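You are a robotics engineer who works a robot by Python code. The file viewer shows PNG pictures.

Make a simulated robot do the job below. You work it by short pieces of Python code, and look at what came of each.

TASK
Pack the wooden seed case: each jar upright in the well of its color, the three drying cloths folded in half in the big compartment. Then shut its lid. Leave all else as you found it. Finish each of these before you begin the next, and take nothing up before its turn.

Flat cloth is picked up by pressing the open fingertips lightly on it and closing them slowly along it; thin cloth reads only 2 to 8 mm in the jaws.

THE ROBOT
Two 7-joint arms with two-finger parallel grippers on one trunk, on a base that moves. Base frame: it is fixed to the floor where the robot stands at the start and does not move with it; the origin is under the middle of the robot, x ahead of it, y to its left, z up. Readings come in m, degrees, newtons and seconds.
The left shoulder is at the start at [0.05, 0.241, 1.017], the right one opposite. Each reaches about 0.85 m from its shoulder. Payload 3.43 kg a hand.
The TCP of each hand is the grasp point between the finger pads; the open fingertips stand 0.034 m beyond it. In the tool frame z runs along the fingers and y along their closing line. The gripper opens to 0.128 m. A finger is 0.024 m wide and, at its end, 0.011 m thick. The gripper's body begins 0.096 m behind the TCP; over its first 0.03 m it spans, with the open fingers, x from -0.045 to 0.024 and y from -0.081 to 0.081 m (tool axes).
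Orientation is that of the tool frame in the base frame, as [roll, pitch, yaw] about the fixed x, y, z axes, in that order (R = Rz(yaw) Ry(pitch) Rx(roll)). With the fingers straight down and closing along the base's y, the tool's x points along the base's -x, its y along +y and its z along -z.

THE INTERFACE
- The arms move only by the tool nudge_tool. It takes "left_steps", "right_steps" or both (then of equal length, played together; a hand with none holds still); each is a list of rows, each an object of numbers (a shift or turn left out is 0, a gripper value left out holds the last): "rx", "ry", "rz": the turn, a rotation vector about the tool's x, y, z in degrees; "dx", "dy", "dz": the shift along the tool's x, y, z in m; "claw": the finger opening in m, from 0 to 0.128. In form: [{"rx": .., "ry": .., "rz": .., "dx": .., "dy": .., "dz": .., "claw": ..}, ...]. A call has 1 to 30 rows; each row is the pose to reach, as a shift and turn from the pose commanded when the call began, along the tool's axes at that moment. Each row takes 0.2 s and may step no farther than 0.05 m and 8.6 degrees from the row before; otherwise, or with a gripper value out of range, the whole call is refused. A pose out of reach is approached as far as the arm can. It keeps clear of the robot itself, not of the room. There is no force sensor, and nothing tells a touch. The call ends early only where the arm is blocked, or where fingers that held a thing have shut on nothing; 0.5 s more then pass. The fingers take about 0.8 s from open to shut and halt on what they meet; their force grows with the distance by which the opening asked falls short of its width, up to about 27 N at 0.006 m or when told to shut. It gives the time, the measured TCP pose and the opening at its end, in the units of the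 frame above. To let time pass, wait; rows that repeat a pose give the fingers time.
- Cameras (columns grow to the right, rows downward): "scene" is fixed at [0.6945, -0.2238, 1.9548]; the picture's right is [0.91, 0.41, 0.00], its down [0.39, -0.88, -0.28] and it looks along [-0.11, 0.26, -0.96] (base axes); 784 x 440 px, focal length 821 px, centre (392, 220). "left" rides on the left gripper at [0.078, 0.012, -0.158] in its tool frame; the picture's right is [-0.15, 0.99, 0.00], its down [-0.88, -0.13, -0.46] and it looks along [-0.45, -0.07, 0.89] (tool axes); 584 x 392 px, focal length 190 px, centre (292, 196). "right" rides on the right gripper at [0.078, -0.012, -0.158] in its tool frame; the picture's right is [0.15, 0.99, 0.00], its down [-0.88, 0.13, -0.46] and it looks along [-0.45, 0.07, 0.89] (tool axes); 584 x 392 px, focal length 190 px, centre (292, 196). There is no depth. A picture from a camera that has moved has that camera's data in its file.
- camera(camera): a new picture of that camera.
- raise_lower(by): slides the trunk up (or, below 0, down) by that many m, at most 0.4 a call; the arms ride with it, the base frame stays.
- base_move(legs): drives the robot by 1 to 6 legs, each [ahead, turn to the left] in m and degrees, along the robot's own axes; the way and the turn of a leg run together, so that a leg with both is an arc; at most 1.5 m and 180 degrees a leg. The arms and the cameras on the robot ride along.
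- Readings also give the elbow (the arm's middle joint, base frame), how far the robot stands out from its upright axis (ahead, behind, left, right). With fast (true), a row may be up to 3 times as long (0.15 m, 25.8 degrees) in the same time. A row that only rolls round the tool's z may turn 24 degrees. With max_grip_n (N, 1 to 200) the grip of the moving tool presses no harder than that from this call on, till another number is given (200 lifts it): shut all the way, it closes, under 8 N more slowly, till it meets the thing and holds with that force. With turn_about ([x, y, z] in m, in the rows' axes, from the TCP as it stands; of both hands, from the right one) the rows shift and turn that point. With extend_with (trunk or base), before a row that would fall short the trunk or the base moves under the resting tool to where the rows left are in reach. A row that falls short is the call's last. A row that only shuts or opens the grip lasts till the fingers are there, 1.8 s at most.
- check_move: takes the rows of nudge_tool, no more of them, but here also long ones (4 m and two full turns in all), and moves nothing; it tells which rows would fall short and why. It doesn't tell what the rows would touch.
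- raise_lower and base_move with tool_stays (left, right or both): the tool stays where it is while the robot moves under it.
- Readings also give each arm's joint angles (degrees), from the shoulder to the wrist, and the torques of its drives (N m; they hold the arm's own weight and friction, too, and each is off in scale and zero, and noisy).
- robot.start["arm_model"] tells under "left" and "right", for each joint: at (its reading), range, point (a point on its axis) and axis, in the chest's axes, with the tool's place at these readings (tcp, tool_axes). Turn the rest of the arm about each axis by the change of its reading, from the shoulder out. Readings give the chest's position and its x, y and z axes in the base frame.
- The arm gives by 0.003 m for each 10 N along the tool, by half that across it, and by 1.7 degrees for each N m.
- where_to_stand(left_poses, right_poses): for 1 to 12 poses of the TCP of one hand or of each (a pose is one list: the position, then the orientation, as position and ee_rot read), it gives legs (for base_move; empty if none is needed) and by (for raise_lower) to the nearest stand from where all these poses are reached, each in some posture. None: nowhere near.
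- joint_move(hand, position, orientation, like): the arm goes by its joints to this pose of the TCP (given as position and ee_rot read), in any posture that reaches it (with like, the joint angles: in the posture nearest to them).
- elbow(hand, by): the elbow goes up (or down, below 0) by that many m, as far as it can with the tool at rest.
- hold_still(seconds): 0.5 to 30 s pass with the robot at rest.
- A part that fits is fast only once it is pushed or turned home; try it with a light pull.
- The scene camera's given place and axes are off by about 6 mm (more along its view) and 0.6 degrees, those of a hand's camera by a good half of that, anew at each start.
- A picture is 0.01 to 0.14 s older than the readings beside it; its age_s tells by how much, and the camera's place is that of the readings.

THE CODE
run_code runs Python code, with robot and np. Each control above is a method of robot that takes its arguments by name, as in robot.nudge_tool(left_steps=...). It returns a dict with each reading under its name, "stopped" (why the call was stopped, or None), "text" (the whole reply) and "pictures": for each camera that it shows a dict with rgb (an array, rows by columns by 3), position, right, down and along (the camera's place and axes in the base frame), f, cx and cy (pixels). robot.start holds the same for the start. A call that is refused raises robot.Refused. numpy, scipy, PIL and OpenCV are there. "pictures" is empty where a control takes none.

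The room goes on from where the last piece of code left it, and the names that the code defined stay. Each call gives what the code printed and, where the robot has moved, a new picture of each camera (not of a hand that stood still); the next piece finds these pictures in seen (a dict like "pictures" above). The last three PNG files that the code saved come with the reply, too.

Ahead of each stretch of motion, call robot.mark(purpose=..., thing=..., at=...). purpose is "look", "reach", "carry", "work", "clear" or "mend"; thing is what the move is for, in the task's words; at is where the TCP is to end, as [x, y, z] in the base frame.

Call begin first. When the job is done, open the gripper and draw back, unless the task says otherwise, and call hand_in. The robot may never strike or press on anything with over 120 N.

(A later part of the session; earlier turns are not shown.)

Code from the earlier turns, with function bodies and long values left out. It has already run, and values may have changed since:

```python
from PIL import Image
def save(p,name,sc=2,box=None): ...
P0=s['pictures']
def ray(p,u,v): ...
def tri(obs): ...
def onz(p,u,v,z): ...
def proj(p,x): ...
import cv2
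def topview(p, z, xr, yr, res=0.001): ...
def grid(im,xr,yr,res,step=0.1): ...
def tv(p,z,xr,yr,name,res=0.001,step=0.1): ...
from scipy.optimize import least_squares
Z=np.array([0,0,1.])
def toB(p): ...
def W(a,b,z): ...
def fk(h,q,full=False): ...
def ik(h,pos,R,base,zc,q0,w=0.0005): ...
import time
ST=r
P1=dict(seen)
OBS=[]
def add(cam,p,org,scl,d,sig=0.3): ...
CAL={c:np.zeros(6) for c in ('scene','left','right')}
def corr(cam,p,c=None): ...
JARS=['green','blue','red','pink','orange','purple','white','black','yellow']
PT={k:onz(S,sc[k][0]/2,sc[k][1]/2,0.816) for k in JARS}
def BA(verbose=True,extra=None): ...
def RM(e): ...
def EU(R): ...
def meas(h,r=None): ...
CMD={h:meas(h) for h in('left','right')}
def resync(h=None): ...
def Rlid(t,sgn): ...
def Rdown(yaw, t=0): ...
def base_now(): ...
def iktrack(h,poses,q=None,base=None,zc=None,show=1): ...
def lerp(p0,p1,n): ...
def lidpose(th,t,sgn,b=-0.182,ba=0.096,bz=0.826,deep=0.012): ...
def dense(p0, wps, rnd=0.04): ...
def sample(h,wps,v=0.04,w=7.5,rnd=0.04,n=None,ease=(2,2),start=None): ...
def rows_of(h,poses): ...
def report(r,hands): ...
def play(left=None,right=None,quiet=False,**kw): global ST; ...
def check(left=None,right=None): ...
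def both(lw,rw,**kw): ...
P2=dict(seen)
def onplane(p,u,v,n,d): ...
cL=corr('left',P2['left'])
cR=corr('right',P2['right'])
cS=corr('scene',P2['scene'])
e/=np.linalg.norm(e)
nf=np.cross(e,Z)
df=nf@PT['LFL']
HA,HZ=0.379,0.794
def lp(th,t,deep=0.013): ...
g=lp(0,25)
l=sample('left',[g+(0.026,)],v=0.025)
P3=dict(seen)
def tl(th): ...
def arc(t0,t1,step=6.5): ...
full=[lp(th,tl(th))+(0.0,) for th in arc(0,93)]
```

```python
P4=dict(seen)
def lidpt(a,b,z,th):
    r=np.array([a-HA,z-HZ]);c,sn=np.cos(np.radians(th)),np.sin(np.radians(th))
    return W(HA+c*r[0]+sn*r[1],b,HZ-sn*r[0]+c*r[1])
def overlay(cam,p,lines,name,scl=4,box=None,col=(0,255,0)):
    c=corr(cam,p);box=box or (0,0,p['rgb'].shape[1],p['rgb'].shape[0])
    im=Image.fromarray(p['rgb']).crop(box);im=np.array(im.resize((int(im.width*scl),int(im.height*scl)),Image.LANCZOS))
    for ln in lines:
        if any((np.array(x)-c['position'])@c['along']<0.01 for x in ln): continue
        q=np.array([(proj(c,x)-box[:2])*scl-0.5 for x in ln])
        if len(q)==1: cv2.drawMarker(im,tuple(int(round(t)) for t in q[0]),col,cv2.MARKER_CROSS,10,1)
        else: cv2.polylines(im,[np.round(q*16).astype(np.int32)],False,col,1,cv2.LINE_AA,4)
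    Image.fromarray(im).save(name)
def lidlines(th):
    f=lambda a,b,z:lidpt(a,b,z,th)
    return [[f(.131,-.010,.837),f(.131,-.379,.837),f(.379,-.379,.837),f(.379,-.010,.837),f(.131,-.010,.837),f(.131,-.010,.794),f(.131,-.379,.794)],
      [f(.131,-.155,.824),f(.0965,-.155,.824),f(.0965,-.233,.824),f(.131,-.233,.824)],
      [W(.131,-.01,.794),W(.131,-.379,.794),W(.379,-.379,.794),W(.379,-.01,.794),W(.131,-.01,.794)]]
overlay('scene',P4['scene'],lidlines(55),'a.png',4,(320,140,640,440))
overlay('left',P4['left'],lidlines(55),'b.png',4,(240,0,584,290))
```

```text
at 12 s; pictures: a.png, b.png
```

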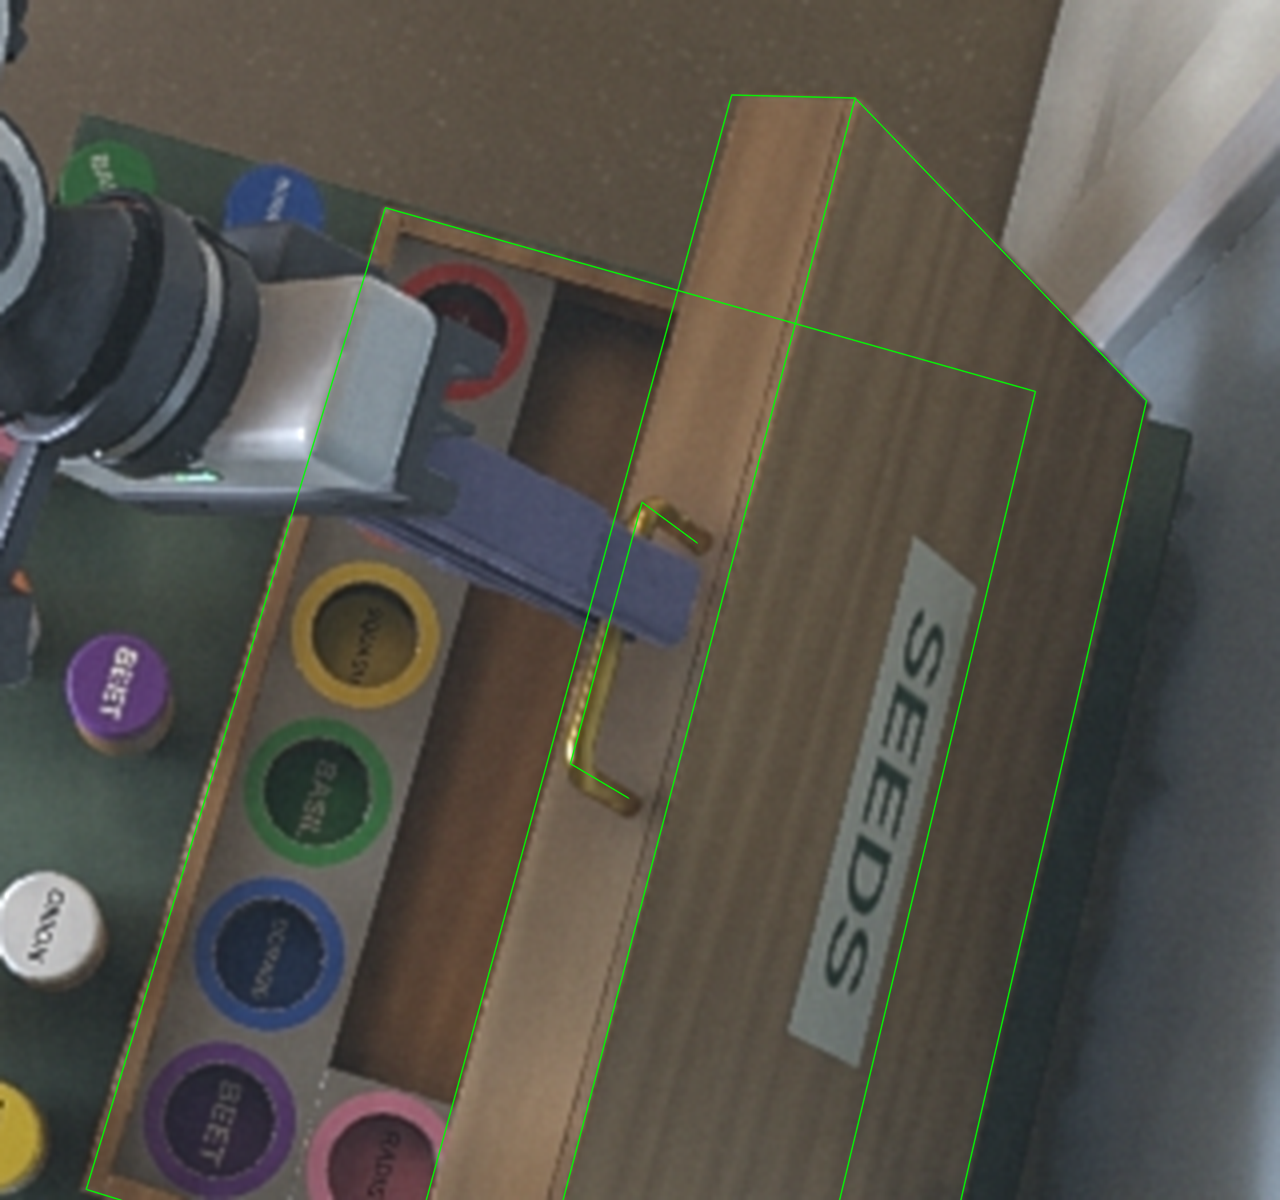

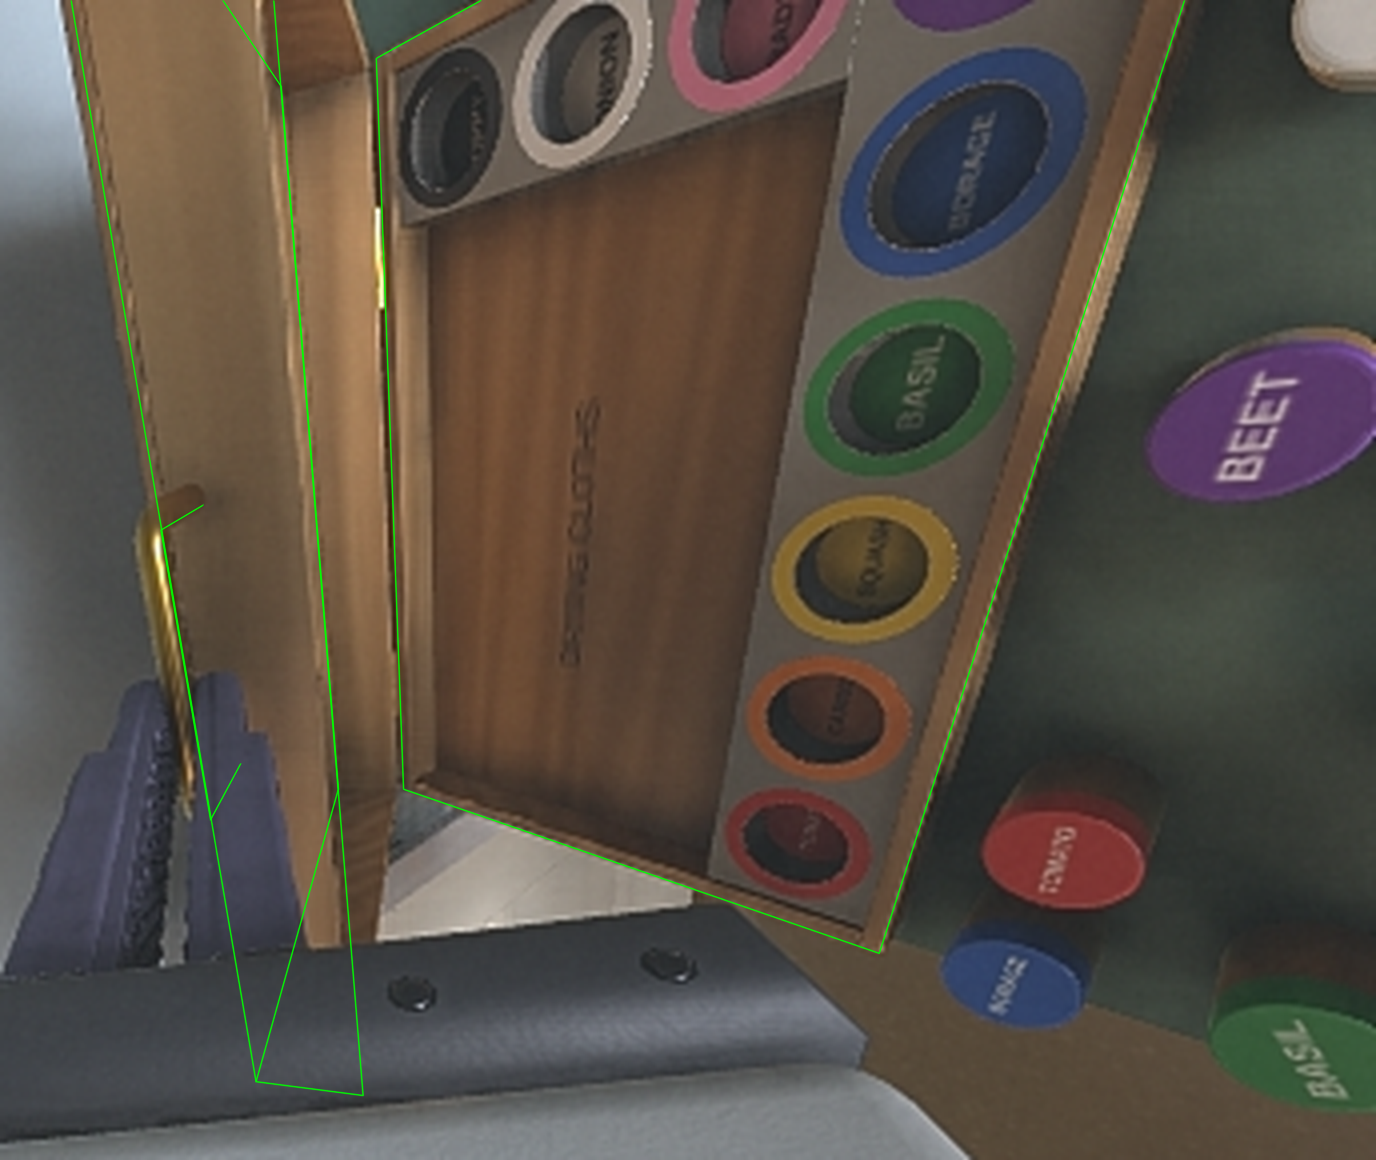

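```python
tr=[lp(th,tl(th))+(0.0,) for th in arc(55,92)]
play(tr+[tr[-1][:2]+(0.022,)])
print(ST['left_joint torques'])
```

```text
left B [ 0.3997 -0.1797  1.0833] err mm [0.5 0.3 0.5] deg [-0.2 -0.1 -0.1] w 0.0218 q [131.6, -3.4, -127.6, 67.9, -108.1, 55.8, 0.3]
t 14.4 stopped None chest [0.1599, -0.0001, 1.0162]
[21.35, 2.74, 3.23, -2.94, -1.19, 0.18, 0.08]
at 14 s; pictures: scene, left
```

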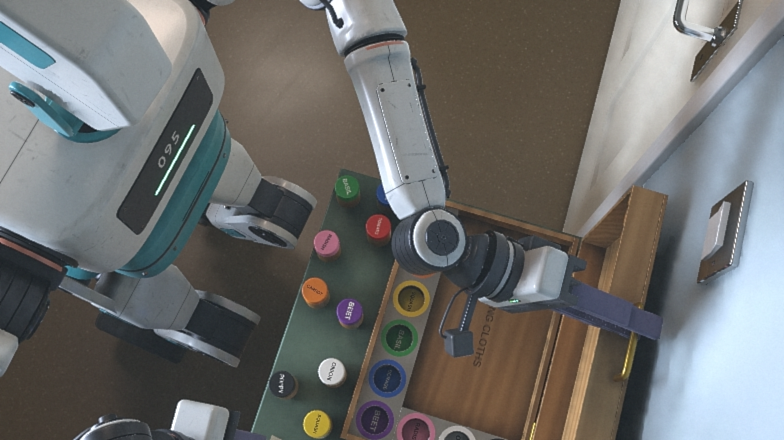

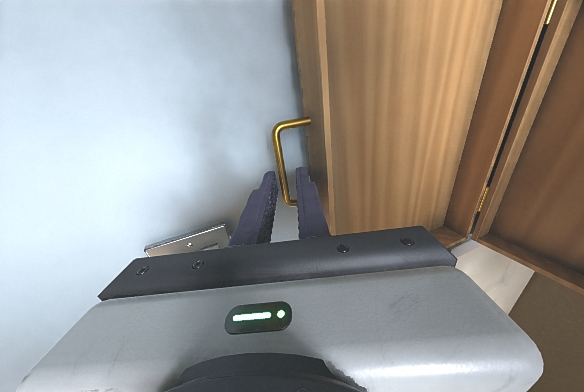

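```python
P5=dict(seen)
overlay('scene',P5['scene'],lidlines(95),'a.png',4,(320,160,700,440))
overlay('left',P5['left'],lidlines(95),'b.png',4,(220,0,584,290))
P5['right']=robot.camera(camera='right')['pictures']['right']
save(P5['right'],'c.png',6,(280,75,555,290))
```

```text
at 14 s; pictures: a.png, b.png, c.png
```

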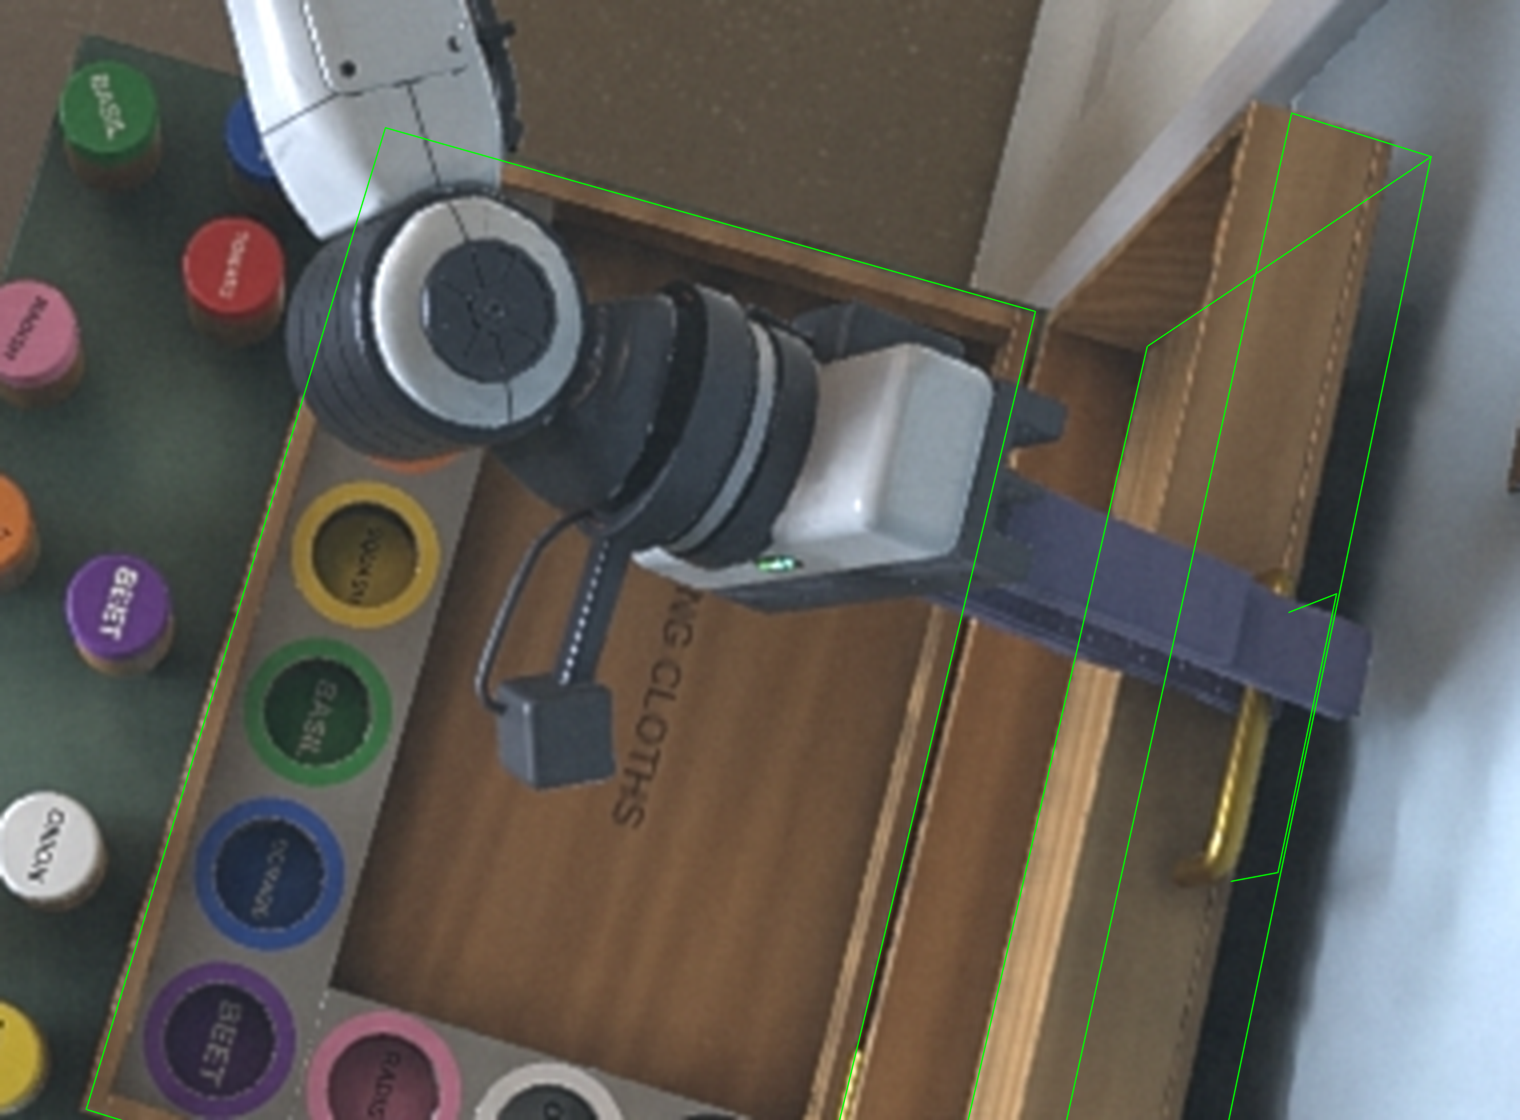

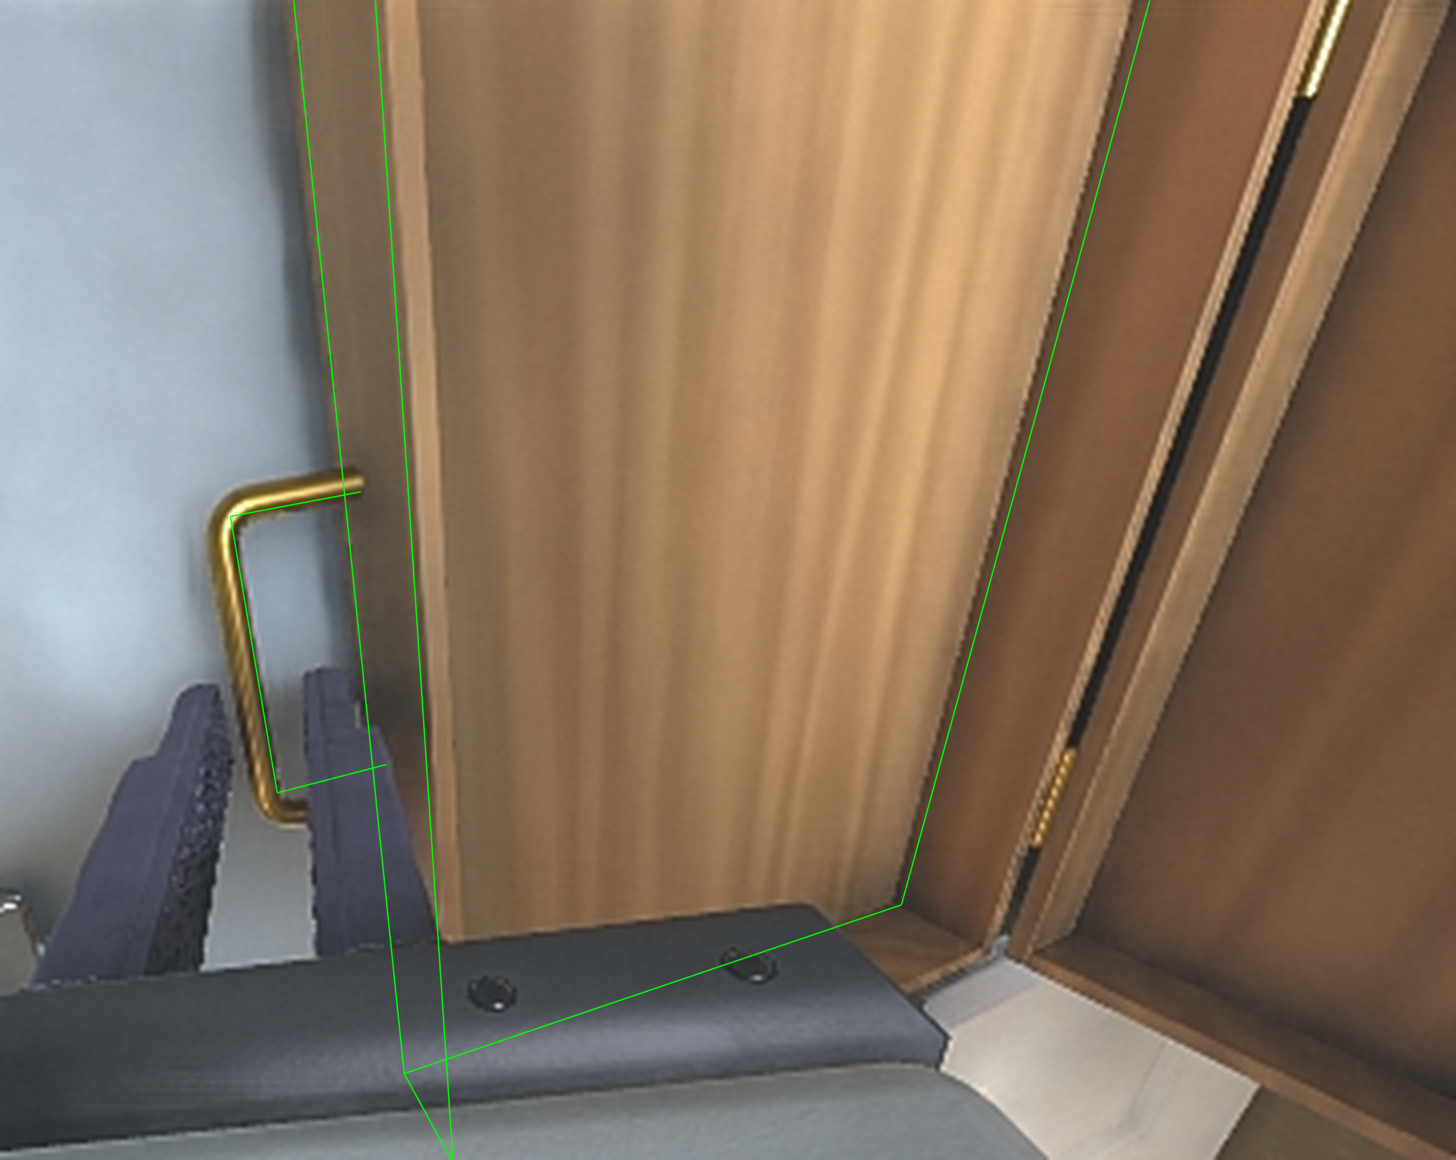

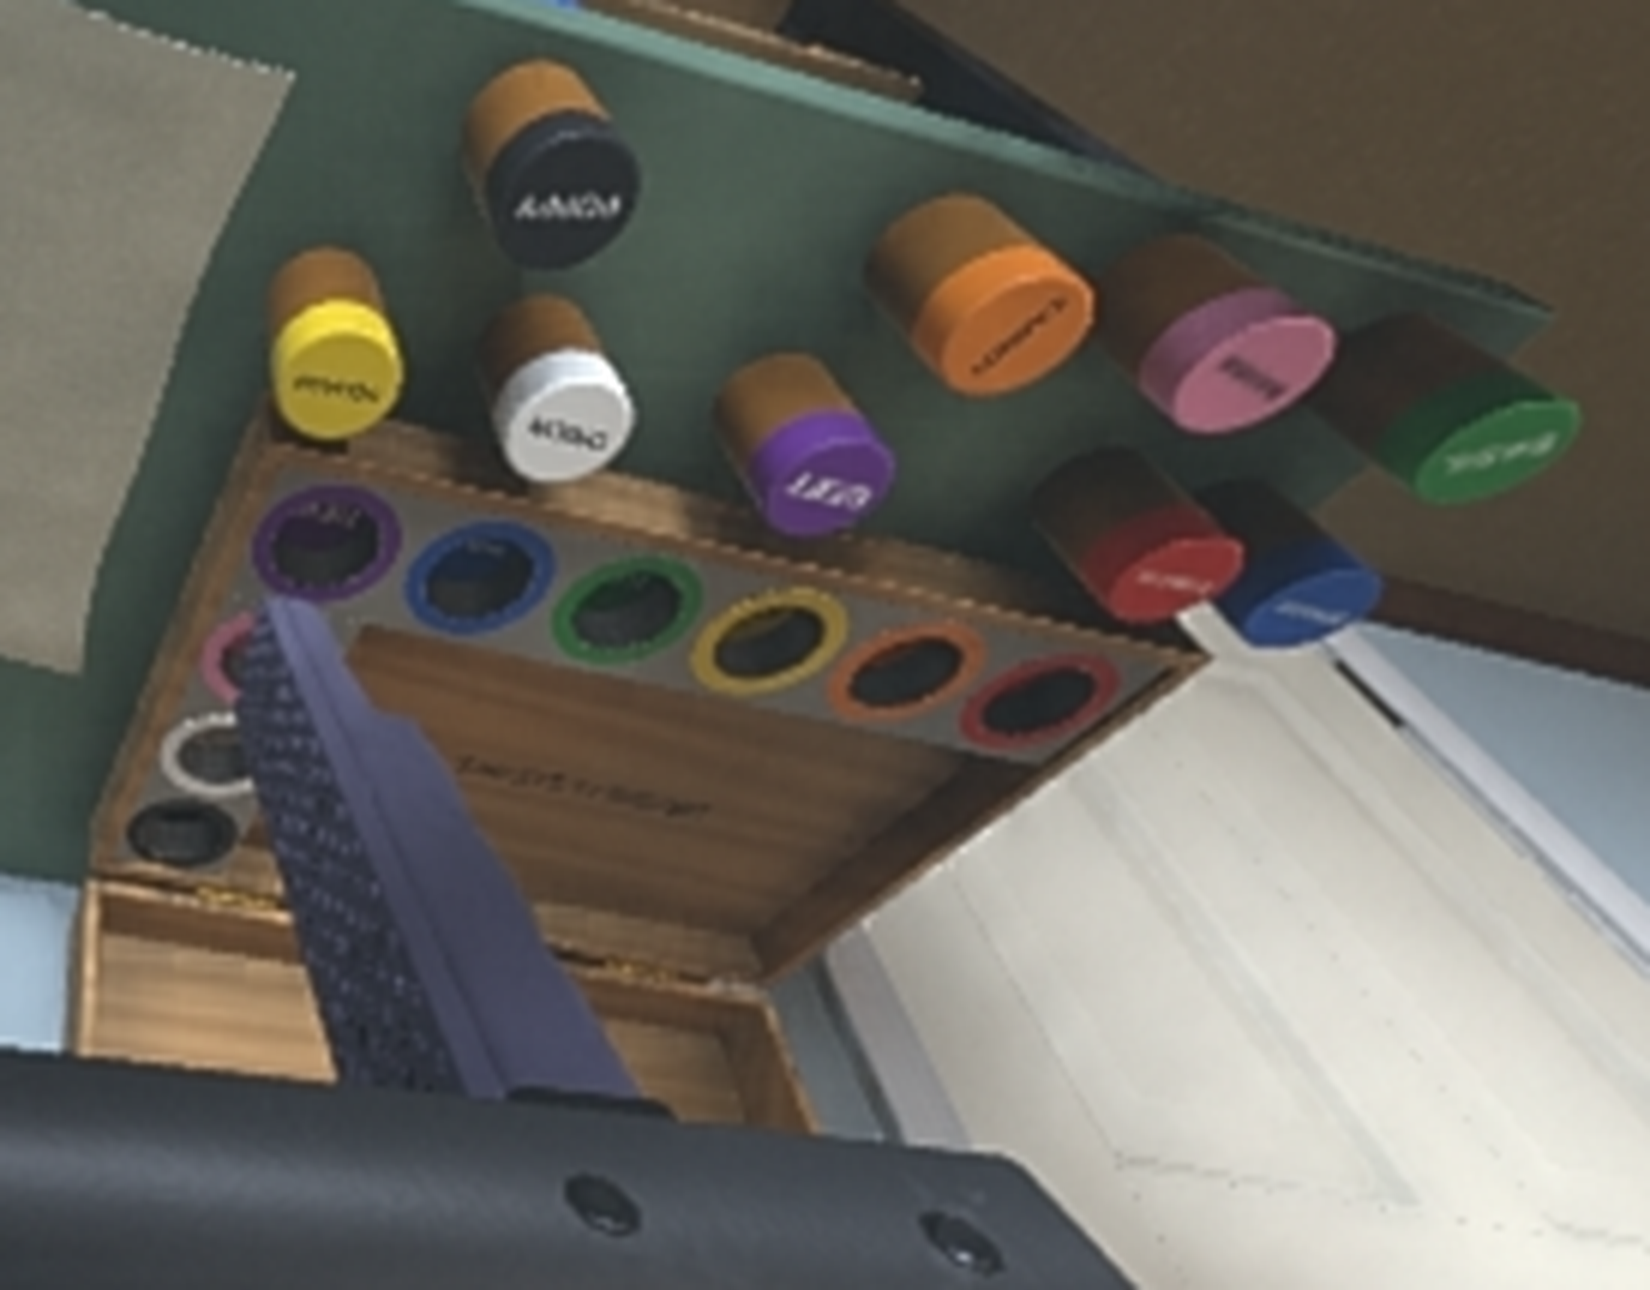

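```python
from scipy.ndimage import map_coordinates, gaussian_filter1d
def projN(c,X):
    d=X-c['position'];z=d@c['along']
    return np.stack([c['cx']+c['f']*(d@c['right'])/z,c['cy']+c['f']*(d@c['down'])/z],-1)
def samp(img,uv):
    return np.stack([map_coordinates(img[...,k].astype(float),[uv[...,1]-0.5,uv[...,0]-0.5],order=3,mode='nearest') for k in range(3)],-1)
NA=72;ANG=np.linspace(0,2*np.pi,NA,endpoint=False);CIR=np.stack([np.cos(ANG),np.sin(ANG),0*ANG],1)
def outline(c,ctr,r,h=0):
    X=ctr+r*CIR
    if h>0:
        near=((c['position']-X)*CIR).sum(1)>0
        X=X-np.outer(near,Z)*h
    return projN(c,X)
def fitcirc(cam,p,ctr,r,h=0,rng=3.0,free_r=False,minc=14,ang=None):
    c=corr(cam,p);ctr=np.array(ctr,float);img=p['rgb'];Hh,Ww=img.shape[:2];r0=r
    for it in range(3):
        q=outline(c,ctr,r,h);q0=projN(c,ctr+r*CIR);t=np.roll(q0,-1,0)-np.roll(q0,1,0);n=np.stack([t[:,1],-t[:,0]],1);n/=np.linalg.norm(n,axis=1)[:,None]
        n*=np.sign(((q0-q0.mean(0))*n).sum(1))[:,None]
        rg=rng if it==0 else 1.6
        ss=np.arange(-rg-1,rg+1.01,0.1);pr=samp(img,q[:,None]+n[:,None]*ss[None,:,None])
        g=np.linalg.norm(gaussian_filter1d(pr,4,axis=1,order=1),axis=2)*10
        g[:,:10]=0;g[:,-10:]=0
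        j=g.argmax(1);e=q+n*ss[j][:,None];gm=g.max(1)
        ok=(gm>minc*0.5)&(j>10)&(j<len(ss)-11)&(e[:,0]>2)&(e[:,0]<Ww-2)&(e[:,1]>2)&(e[:,1]<Hh-2)
        if ang is not None: ok&=ang
        if ok.sum()<12: return None
        def f(x): return ((outline(c,np.r_[x[:2],ctr[2]],x[2] if free_r else r0,h)-e)*n).sum(1)[ok]
        res=least_squares(f,np.r_[ctr[:2],r],loss='cauchy',f_scale=0.25,x_scale=1e-3)
        ctr=np.r_[res.x[:2],ctr[2]];r=res.x[2] if free_r else r0
    inl=np.abs(res.fun)<0.5
    return dict(ctr=ctr,r=r,n=int(inl.sum()),rms=float(np.sqrt((res.fun[inl]**2).mean())) if inl.any() else 9,uv=proj(c,ctr))
WELL=['red','orange','yellow','green','blue','purple','pink','white','black']
# first guesses
g1=dict(yellow=(366,554),green=(318,712),blue=(269,873),purple=(219,1040))
g2=dict(yellow=(866,568),green=(910,384),blue=(964,158),orange=(829,717),red=(798,842),white=(583,76),black=(452,125))
g3=dict(yellow=(768,642),green=(627,610),blue=(479,577),purple=(327,543),orange=(906,672),red=(1038,700),black=(182,835))
for k in WELL:
    ob=[]
    if k in g1: ob.append((corr('scene',P5['scene']),320+g1[k][0]/4,160+g1[k][1]/4))
    if k in g2: ob.append((corr('left',P4['left']),240+g2[k][0]/4,g2[k][1]/4))
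    if k in g3: ob.append((corr('right',P5['right']),280+g3[k][0]/6,75+g3[k][1]/6))
    if len(ob)>1:
        x,er=tri(ob);print(k,toB(x),er)
```

```text
red [ 0.1675 -0.0504  0.7918] [0.0003, 0.0003]
orange [ 0.1669 -0.1098  0.7928] [0.0003, 0.0003]
yellow [ 0.1681 -0.1667  0.79  ] [0.0011, 0.0015, 0.0006]
green [ 0.1675 -0.2264  0.7908] [0.0013, 0.0015, 0.0005]
blue [ 0.1671 -0.2856  0.7911] [0.0014, 0.0015, 0.0005]
purple [ 0.1675 -0.3435  0.7892] [0.0003, 0.0003]
black [ 0.3414 -0.3452  0.7925] [0.0004, 0.0004]
at 14 s; pictures: none, as the robot has not moved
```

```python
for i,k in enumerate(WELL):
    PT['w'+k]=W(0.1675,-0.050-0.0587*i,0.791) if i<6 else W(0.1675+0.0585*(i-5),-0.3445,0.791)
def circles(items): return [c+r*np.r_[CIR,CIR[:1]] for c,r in items]
views=[('scene',P4['scene']),('scene',P5['scene']),('left',P4['left']),('right',P5['right'])]
for cam,p in views:
    print(cam)
    for k in WELL:
        o=fitcirc(cam,p,PT['w'+k],0.027,free_r=True,rng=2.5);i_=fitcirc(cam,p,PT['w'+k],0.020,free_r=True,rng=2)
        print(' ',k,[None if x is None else (np.round(toB(x['ctr'])[:2],4),round(x['r'],4),x['n'],round(x['rms'],2)) for x in (o,i_)])
for cam,p in [('scene',P0['scene']),('left',P1['left']),('left',P2['left']),('left',P3['left']),('right',P1['right']),('right',P5['right'])]:
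    print(cam)
    for k in JARS:
        x=fitcirc(cam,p,PT[k],0.018,h=0.012,free_r=True,rng=2)
        if x: print(' ',k,np.round((x['ctr']-PT[k])[:2]*1000,1),round(x['r'],4),x['n'],round(x['rms'],2))
```

```text
scene
  red [(array([ 0.1692, -0.0478]), np.float64(0.0262), 49, 0.14), (array([ 0.1692, -0.0481]), np.float64(0.0191), 43, 0.19)]
  orange [(array([ 0.1662, -0.1042]), np.float64(0.028), 14, 0.22), (array([ 0.167 , -0.1086]), np.float64(0.0195), 22, 0.26)]
  yellow [(array([ 0.1687, -0.1663]), np.float64(0.0266), 71, 0.11), (array([ 0.1687, -0.1664]), np.float64(0.0192), 72, 0.12)]
  green [(array([ 0.1684, -0.2254]), np.float64(0.0262), 72, 0.14), (array([ 0.1682, -0.2254]), np.float64(0.0188), 71, 0.19)]
  blue [(array([ 0.1682, -0.2846]), np.float64(0.0263), 72, 0.12), (array([ 0.1681, -0.2848]), np.float64(0.0188), 71, 0.16)]
  purple [(array([ 0.1679, -0.3438]), np.float64(0.0263), 63, 0.1), (array([ 0.1678, -0.3439]), np.float64(0.0187), 72, 0.14)]
  pink [(array([ 0.2286, -0.344 ]), np.float64(0.028), 26, 0.17), (array([ 0.2263, -0.3436]), np.float64(0.0188), 46, 0.16)]
  white [None, None]
  black [None, None]
scene
  red [(array([ 0.1672, -0.0518]), np.float64(0.0285), 21, 0.26), (array([ 0.1683, -0.0482]), np.float64(0.0203), 24, 0.27)]
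  orange [(array([ 0.167 , -0.1099]), np.float64(0.0248), 20, 0.23), (array([ 0.1701, -0.1093]), np.float64(0.0206), 24, 0.27)]
  yellow [(array([ 0.1687, -0.1663]), np.float64(0.0266), 71, 0.11), (array([ 0.1687, -0.1664]), np.float64(0.0192), 72, 0.12)]
  green [(array([ 0.1684, -0.2254]), np.float64(0.0263), 72, 0.12), (array([ 0.1682, -0.2254]), np.float64(0.0188), 71, 0.18)]
  blue [(array([ 0.1682, -0.2846]), np.float64(0.0262), 72, 0.13), (array([ 0.1681, -0.2848]), np.float64(0.0188), 71, 0.16)]
  purple [(array([ 0.1679, -0.3438]), np.float64(0.0263), 63, 0.08), (array([ 0.1678, -0.3438]), np.float64(0.0187), 72, 0.15)]
  pink [(array([ 0.227 , -0.3438]), np.float64(0.0264), 34, 0.12), (array([ 0.2267, -0.344 ]), np.float64(0.0192), 45, 0.15)]
  white [(array([ 0.2859, -0.3443]), np.float64(0.0266), 27, 0.16), (array([ 0.2855, -0.3438]), np.float64(0.0188), 24, 0.08)]
  black [None, None]
left
  red [(array([ 0.1687, -0.048 ]), np.float64(0.0264), 63, 0.16), (array([ 0.1687, -0.0481]), np.float64(0.019), 70, 0.17)]
  orange [(array([ 0.1687, -0.1071]), np.float64(0.0266), 67, 0.16), (array([ 0.1688, -0.1072]), np.float64(0.0192), 72, 0.12)]
  yellow [(array([ 0.1689, -0.1663]), np.float64(0.0266), 70, 0.12), (array([ 0.1688, -0.1664]), np.float64(0.0194), 72, 0.14)]
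  green [(array([ 0.1689, -0.2254]), np.float64(0.0263), 72, 0.13), (array([ 0.1687, -0.2255]), np.float64(0.019), 65, 0.16)]
  blue [(array([ 0.1689, -0.2846]), np.float64(0.0263), 72, 0.12), (array([ 0.1686, -0.2846]), np.float64(0.019), 72, 0.17)]
  purple [(array([ 0.1688, -0.3437]), np.float64(0.0264), 14, 0.11), None]
  pink [(array([ 0.2277, -0.3436]), np.float64(0.0266), 30, 0.19), (array([ 0.2279, -0.3433]), np.float64(0.0192), 32, 0.1)]
  white [(array([ 0.2866, -0.3435]), np.float64(0.0266), 52, 0.16), (array([ 0.2865, -0.3435]), np.float64(0.0194), 64, 0.13)]
  black [(array([ 0.3445, -0.3435]), np.float64(0.0263), 71, 0.13), (array([ 0.3452, -0.3435]), np.float64(0.0195), 53, 0.26)]
right
  red [(array([ 0.1698, -0.0483]), np.float64(0.0261), 28, 0.15), (array([ 0.1696, -0.0484]), np.float64(0.0185), 72, 0.14)]
  orange [(array([ 0.1659, -0.1143]), np.float64(0.0258), 30, 0.22), (array([ 0.1693, -0.1076]), np.float64(0.019), 72, 0.12)]
  yellow [(array([ 0.1689, -0.1665]), np.float64(0.0266), 55, 0.19), (array([ 0.1688, -0.1666]), np.float64(0.019), 72, 0.08)]
  green [(array([ 0.1687, -0.2256]), np.float64(0.0262), 68, 0.13), (array([ 0.1683, -0.2257]), np.float64(0.0187), 69, 0.19)]
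  blue [(array([ 0.1681, -0.2846]), np.float64(0.0262), 72, 0.12), (array([ 0.1679, -0.2848]), np.float64(0.0187), 68, 0.16)]
  purple [(array([ 0.1677, -0.3436]), np.float64(0.0262), 72, 0.13), (array([ 0.1674, -0.3439]), np.float64(0.0187), 56, 0.19)]
  pink [(array([ 0.2262, -0.3428]), np.float64(0.0277), 38, 0.18), (array([ 0.2278, -0.3464]), np.float64(0.0167), 42, 0.2)]
  white [(array([ 0.2792, -0.3428]), np.float64(0.0249), 34, 0.24), (array([ 0.2855, -0.3444]), np.float64(0.019), 55, 0.14)]
  black [(array([ 0.3438, -0.3448]), np.float64(0.0261), 65, 0.16), (array([ 0.3438, -0.3448]), np.float64(0.0261), 66, 0.17)]
scene
  green [-0.7  0.1] 0.0177 40 0.19
  blue [-1.6  1. ] 0.0169 45 0.24
  red [-0.1  0.2] 0.018 44 0.11
  pink [ 0.2 -0.2] 0.0185 68 0.16
  orange [-0.9 -0.3] 0.0178 46 0.19
  purple [-0.6  0.2] 0.0179 42 0.22
  white [-1.  -0.5] 0.0174 62 0.21
  black [ 0.5 -0.6] 0.0176 59 0.22
  yellow [-0.7 -0.7] 0.0178 60 0.2
left
  green [-0.   0.3] 0.0181 49 0.22
  blue [-0.1 -0.4] 0.0176 65 0.16
  red [ 0.4 -1.3] 0.0169 55 0.18
  pink [0.3 0.8] 0.0183 68 0.23
  orange [-0.1  1. ] 0.0184 66 0.2
  purple [-0.5  2.2] 0.0179 32 0.22
  white [-0.3  1.3] 0.0189 68 0.24
  black [-0.8  2.2] 0.019 52 0.24
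  yellow [-0.6  2.6] 0.0188 56 0.22
left
  red [-3.8  0.2] 0.0214 25 0.22
  pink [-0.  -0.3] 0.0185 64 0.21
  orange [-0.3 -0.2] 0.0181 66 0.18
  purple [-1.5  0.4] 0.0177 41 0.16
  white [-0.6  0.8] 0.0182 69 0.21
  black [0.2 1.5] 0.0179 26 0.17
left
  blue [ 2.  -2.3] 0.0216 10 0.2
  pink [ 0.5 -1.7] 0.0179 40 0.19
  orange [ 0.3 -0.6] 0.0181 64 0.23
  purple [-0.8  0.2] 0.0179 44 0.22
  white [-0.1  0.7] 0.0182 66 0.25
right
  green [1.3 1.8] 0.0164 29 0.18
  blue [ 0.1 -0.4] 0.0183 43 0.18
  red [ 0.5 -0.2] 0.0184 45 0.14
  pink [ 0.6 -0.4] 0.0184 63 0.13
  orange [-0.2 -0.1] 0.0183 60 0.16
  purple [-0.4  0.4] 0.018 40 0.18
  white [-0.3 -0.2] 0.0181 72 0.14
  black [0.8 0.5] 0.0173 61 0.18
  yellow [-0.7 -0.1] 0.0181 71 0.16
right
  green [0.6 0.6] 0.0177 39 0.16
  blue [ 0.  -1.5] 0.0181 47 0.22
  red [-0.2 -2.6] 0.0196 51 0.24
  pink [ 0.1 -1.8] 0.0192 54 0.28
  orange [-0.2 -2.2] 0.0188 56 0.25
  purple [-0.7 -1.7] 0.0189 49 0.23
  white [-0.7 -1.8] 0.0187 72 0.21
  black [-0.4 -1.1] 0.018 63 0.18
  yellow [-1.1 -0.9] 0.0186 72 0.2
at 14 s; pictures: none, as the robot has not moved
```

```python
GEO=dict(ztop=0.8141,rcap=0.018,hcap=0.015,zw=0.791,ro=0.0264,ri=0.019,wx=W(0.1687,-0.048,0)[0],wy=W(0.1687,-0.048,0)[1],wyaw=np.radians(7.1),pitch=0.0591)
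JXY={k:PT[k][:2].copy() for k in JARS}
def wellpos(k,G=None):
    G=G or GEO;i=WELL.index(k);u,v=(0,-i) if i<6 else (i-5,-5)
    c,sn=np.cos(G['wyaw']),np.sin(G['wyaw'])
    return np.array([G['wx']+G['pitch']*(u*c-v*sn),G['wy']+G['pitch']*(u*sn+v*c),G['zw']])
def model(kind,k,G,J):
    if kind=='cap': return np.r_[J[k],G['ztop']],G['rcap'],G['hcap']
    return wellpos(k,G),G['ro' if kind=='ro' else 'ri'],0
def edges(c,img,ctr,r,h,rg=1.6,ming=7):
    Hh,Ww=img.shape[:2]
    if (ctr-c['position'])@c['along']<0.05: return None
    q=outline(c,ctr,r,h);q0=projN(c,ctr+r*CIR);t=np.roll(q0,-1,0)-np.roll(q0,1,0);n=np.stack([t[:,1],-t[:,0]],1);n/=np.linalg.norm(n,axis=1)[:,None]
    n*=np.sign(((q0-q0.mean(0))*n).sum(1))[:,None]
    ss=np.arange(-rg-1,rg+1.01,0.1);pr=samp(img,q[:,None]+n[:,None]*ss[None,:,None])
    g=np.linalg.norm(gaussian_filter1d(pr,4,axis=1,order=1),axis=2)*10
    g[:,:10]=0;g[:,-10:]=0
    j=g.argmax(1);e=q+n*ss[j][:,None]
    ok=(g.max(1)>ming)&(j>10)&(j<len(ss)-11)&(e[:,0]>2)&(e[:,0]<Ww-2)&(e[:,1]>2)&(e[:,1]<Hh-2)
    return e,n,ok
EV=[]
def addview(cam,p,caps=(),ro=(),ri=()): EV.append((cam,p,[('cap',k) for k in caps]+[('ro',k) for k in ro]+[('ri',k) for k in ri]))
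no=lambda *x:[k for k in JARS if k not in x]
addview('scene',P0['scene'],no('purple'))
addview('scene',P4['scene'],['purple'],['red','yellow','green','blue','purple'],['yellow','green','blue','purple'])
addview('scene',P5['scene'],[],['pink','white'],[])
addview('left',P0['left'],['pink','green','red','blue','black'])
addview('left',P1['left'],no('purple'))
addview('left',P2['left'],['white','orange','pink'])
addview('left',P3['left'],['white','orange'])
addview('left',P4['left'],['purple','red','blue'],['red','orange','yellow','green','blue','pink','white','black'],['red','orange','yellow','green','blue','white'])
addview('right',P0['right'],['black','orange','yellow','white','green'])
addview('right',P1['right'],no('purple'))
addview('right',P5['right'],no('blue'),['yellow','green','blue','purple','black','white'],['red','orange','yellow','green','blue','purple'])
EP={}
def EBA(iters=2,rg=1.6):
    cams=['scene','left','right'];gk=list(GEO)
    sg={'scene':np.r_[.005,.005,.009,[np.radians(.5)]*3],'left':np.r_[[.0028]*3,[np.radians(.3)]*3],'right':np.r_[[.0028]*3,[np.radians(.3)]*3]}
    se=np.r_[[.0005]*3,[np.radians(.08)]*3]
    for it in range(iters):
        D=[]
        for i,(cam,p,its) in enumerate(EV):
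            c=corr(cam,p,CAL[cam]+EP.get(i,np.zeros(6)))
            for kind,k in its:
                x=edges(c,p['rgb'],*model(kind,k,GEO,JXY),rg=rg)
                if x is not None and x[2].sum()>10: D.append((i,kind,k)+x)
        x0=np.r_[np.concatenate([CAL[c] for c in cams]),[GEO[k] for k in gk],np.concatenate([JXY[k] for k in JARS]),np.concatenate([EP.get(i,np.zeros(6)) for i in range(len(EV))])]
        def un(x):
            o=18+len(gk);return {c:x[6*i:6*i+6] for i,c in enumerate(cams)},dict(zip(gk,x[18:o])),{k:x[o+2*i:o+2*i+2] for i,k in enumerate(JARS)},x[o+18:].reshape(-1,6)
        def f(x):
            C,G,J,E=un(x);cp=[corr(cam,p,C[cam]+(E[i] if cam!='scene' else 0)) for i,(cam,p,_) in enumerate(EV)]
            r=np.concatenate([((outline(cp[i],*model(kind,k,G,J))-e)*n).sum(1)[ok] for i,kind,k,e,n,ok in D])
            r=np.sign(r)*np.sqrt(np.log1p((r/0.3)**2))*0.3/0.6
            r2=[(proj(corr(o[0],o[1],C[o[0]]),PT[o[2]])-o[3:5])*0 for o in OBS[:0]]
            return np.r_[r,np.concatenate([C[c]/sg[c] for c in cams]),(E/se).ravel()]
        res=least_squares(f,x0,x_scale=1e-3,max_nfev=12)
        C,G,J,E=un(res.x);CAL.update(C);GEO.update(G);JXY.update(J);EP.update(dict(enumerate(E)))
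    sd=np.sqrt(np.diag(np.linalg.pinv(res.jac.T@res.jac)))
    for i,c in enumerate(cams): print(c,C[c][:3]*1000,np.degrees(C[c][3:]),'sd',sd[6*i:6*i+3]*1000)
    print({k:(round(float(GEO[k]),4),round(sd[18+i]*1000,2)) for i,k in enumerate(gk)})
    for k in JARS: print(k,toB(np.r_[JXY[k],0])[:2],'well',toB(wellpos(k))[:2])
    print(np.round(E[:,:3]*1000,1).tolist())
t0=time.time();EBA();print(time.time()-t0)
def caplines(k,ctr=None):
    c=np.r_[JXY[k],GEO['ztop']] if ctr is None else ctr
    return circles([(c,GEO['rcap']),(c-Z*GEO['hcap'],GEO['rcap'])])
ls=sum([caplines(k)+circles([(np.r_[JXY[k],0.757],0.017)]) for k in JARS],[])
overlay('left',P3['left'],ls,'a.png',7,(240,0,400,200))
overlay('right',P5['right'],ls,'b.png',8,(310,75,510,190))
```

```text
scene [ 2.2362 -4.7406  0.0671] [-0.1707  0.2931  0.147 ] sd [3.7356 3.2318 2.2722]
left [ 5.6071  1.3497 -3.3606] [ 0.1736 -0.068  -0.1446] sd [0.7115 0.7704 1.1596]
right [ 0.4377 -2.3125  3.4051] [-0.0496 -0.1472  0.0686] sd [1.04   1.0541 1.1984]
{'ztop': (0.8131, np.float64(1.59)), 'rcap': (0.0179, np.float64(0.06)), 'hcap': (0.0157, np.float64(0.2)), 'zw': (0.7898, np.float64(1.67)), 'ro': (0.0264, np.float64(0.08)), 'ri': (0.0191, np.float64(0.06)), 'wx': (0.6206, np.float64(0.54)), 'wy': (0.114, np.float64(0.64)), 'wyaw': (0.1228, np.float64(1.79)), 'pitch': (0.0592, np.float64(0.16))}
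green [ 0.0326 -0.0378] well [ 0.1688 -0.2248]
blue [ 0.0937 -0.0291] well [ 0.1687 -0.284 ]
red [ 0.0942 -0.0821] well [ 0.1693 -0.0474]
pink [ 0.0295 -0.1265] well [ 0.2276 -0.3433]
orange [ 0.035  -0.1977] well [ 0.1692 -0.1065]
purple [ 0.0909 -0.2122] well [ 0.1685 -0.3432]
white [ 0.0925 -0.2989] well [ 0.2868 -0.3435]
black [ 0.0321 -0.3346] well [ 0.346  -0.3437]
yellow [ 0.0948 -0.3715] well [ 0.169  -0.1657]
[[-0.0, -0.0, 0.0], [0.0, 0.0, -0.0], [-0.0, 0.0, 0.0], [-0.1, 0.0, 0.1], [0.3, 0.1, 0.1], [-0.1, -0.2, -0.2], [0.1, -0.3, -0.3], [-0.0, 0.5, 0.2], [-0.1, -0.1, 0.1], [0.0, -0.1, 0.2], [0.0, 0.1, -0.2]]
9.396265268325806
at 14 s; pictures: a.png, b.png
```

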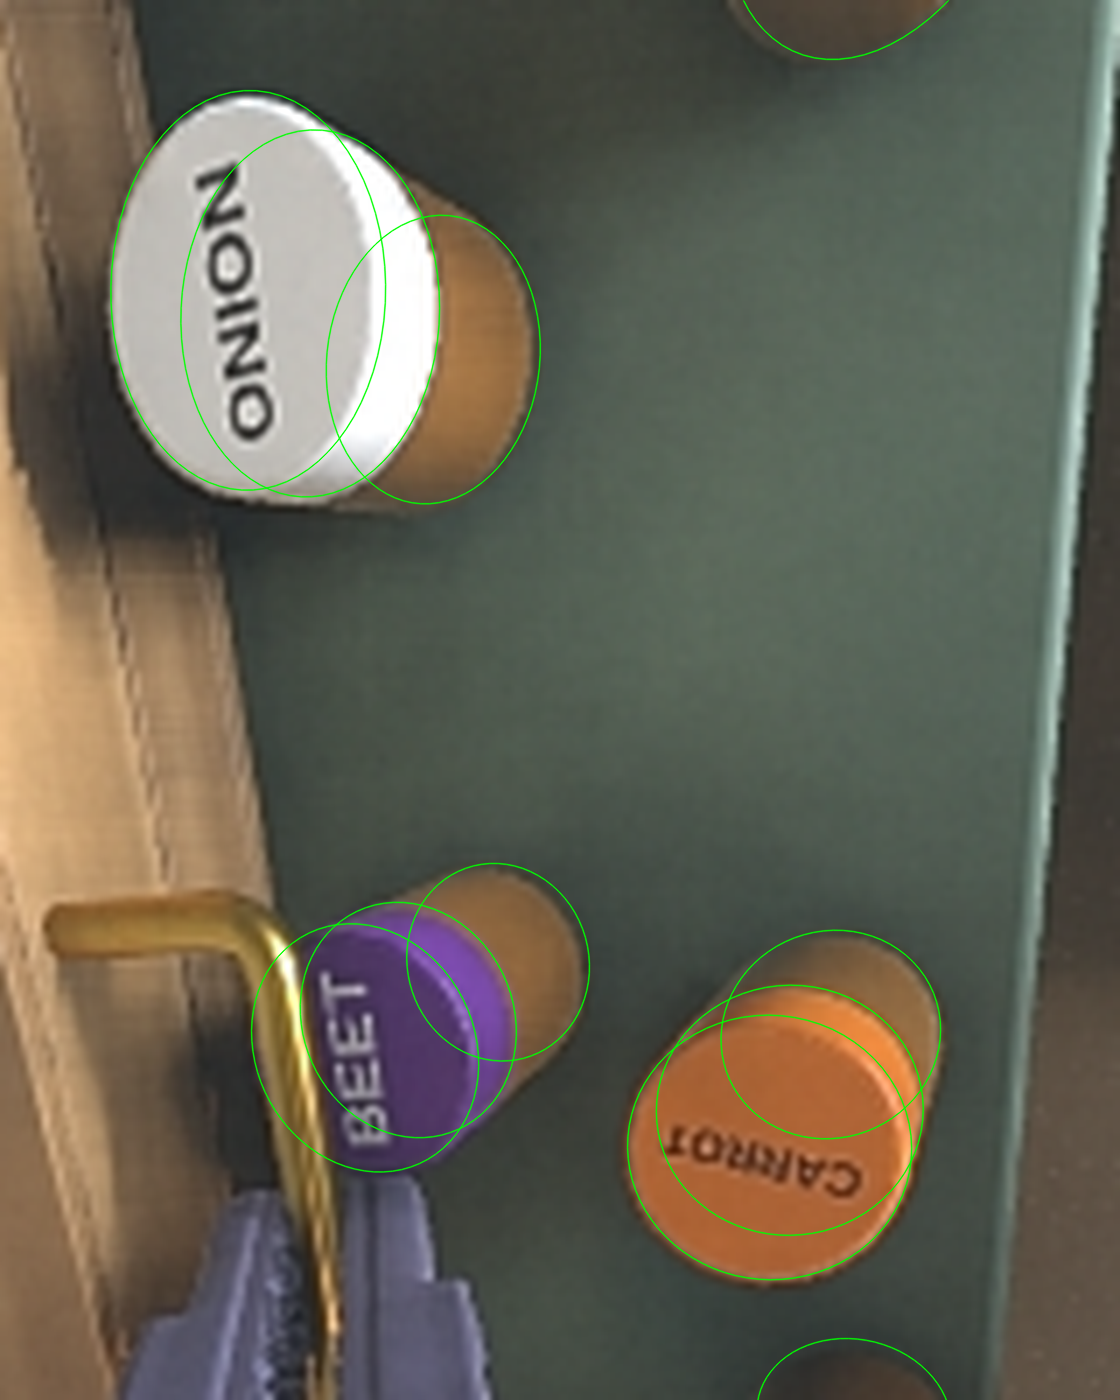

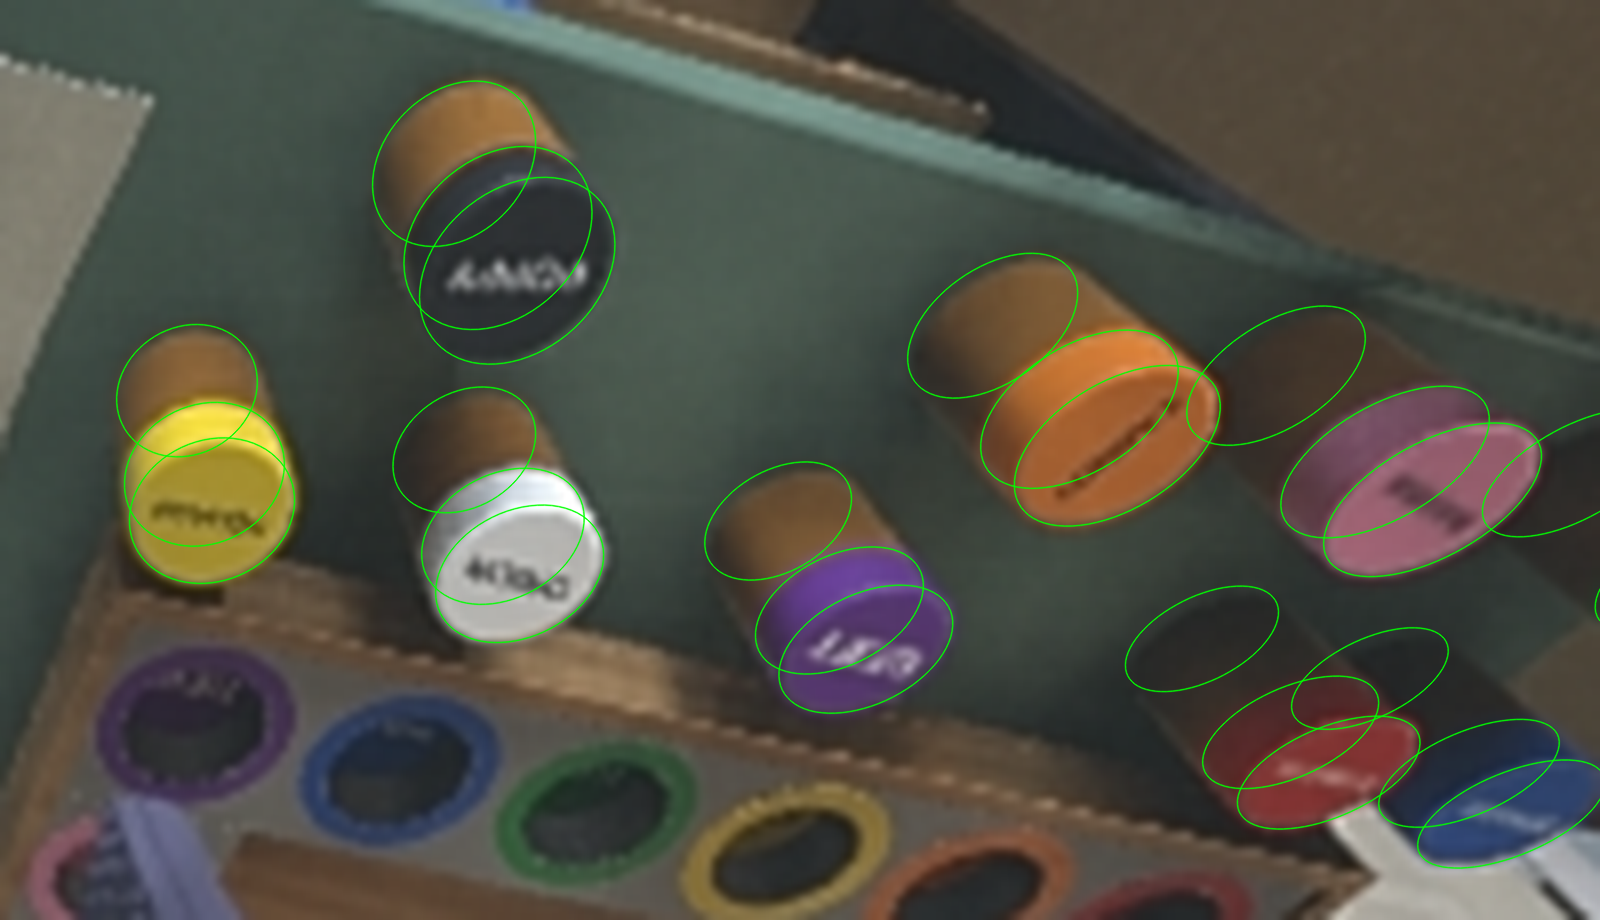

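```python
ZT=0.757
def jarpose(xy,ztop,yaw,t):
    R=Rdown(yaw,t);return np.r_[xy[:2],ztop-0.008]-0.024*R[:,2],R
def up(p,dz,c=None): return (p[0]+Z*dz,p[1],c if c is not None else (p[2] if len(p)>2 else None))
PLAN=dict(green=('left',-30,-35,10),blue=('left',-45,-45,10),red=('left',-35,-35,10),orange=('left',-25,-25,10))
def pickpose(k): h,y0,y1,t=PLAN[k];return jarpose(JXY[k],GEO['ztop'],y0,t)
g=pickpose('green')
back=(CMD['left'][0]-CMD['left'][1][:,2]*0.08,CMD['left'][1],0.022)
l=sample('left',[back,up(g,0.05,0.048)],rnd=0.04)
print(len(l),check(l));iktrack('left',l,show=5);
```

```text
21 every row is in reach
0 [ 133.   -3. -127.   71. -108.   57.    1.] 0.0
5 [ 147.   13. -124.  105. -105.   53.  -11.] 0.0
10 [ 149.   29. -123.  121.  -90.   46.  -53.] 0.0
15 [ 145.   37. -120.  128.  -73.   55.  -95.] 0.0
20 [ 140.   34. -118.  134.  -66.   63. -116.] 0.0
at 14 s; pictures: scene
```

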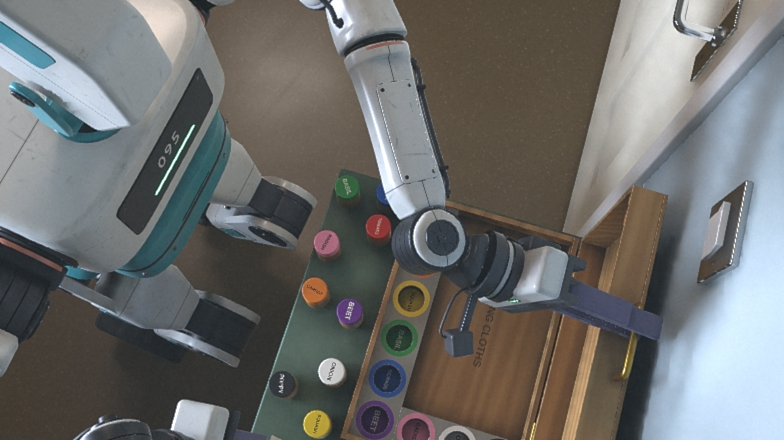

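```python
robot.mark(purpose="reach",thing="green jar",at=list(g[0]))
play(l)
```

```text
left B [ 0.0288 -0.036   0.8785] err mm [-0.2 -0.3 -0.3] deg [-0.1 -0.1 -0. ] w 0.0481 q [139.0, 34.9, -116.9, 133.9, -66.6, 63.7, -115.9]
t 19.2 stopped None chest [0.1599, -0.0, 1.0165]
at 19 s; pictures: scene, left
```

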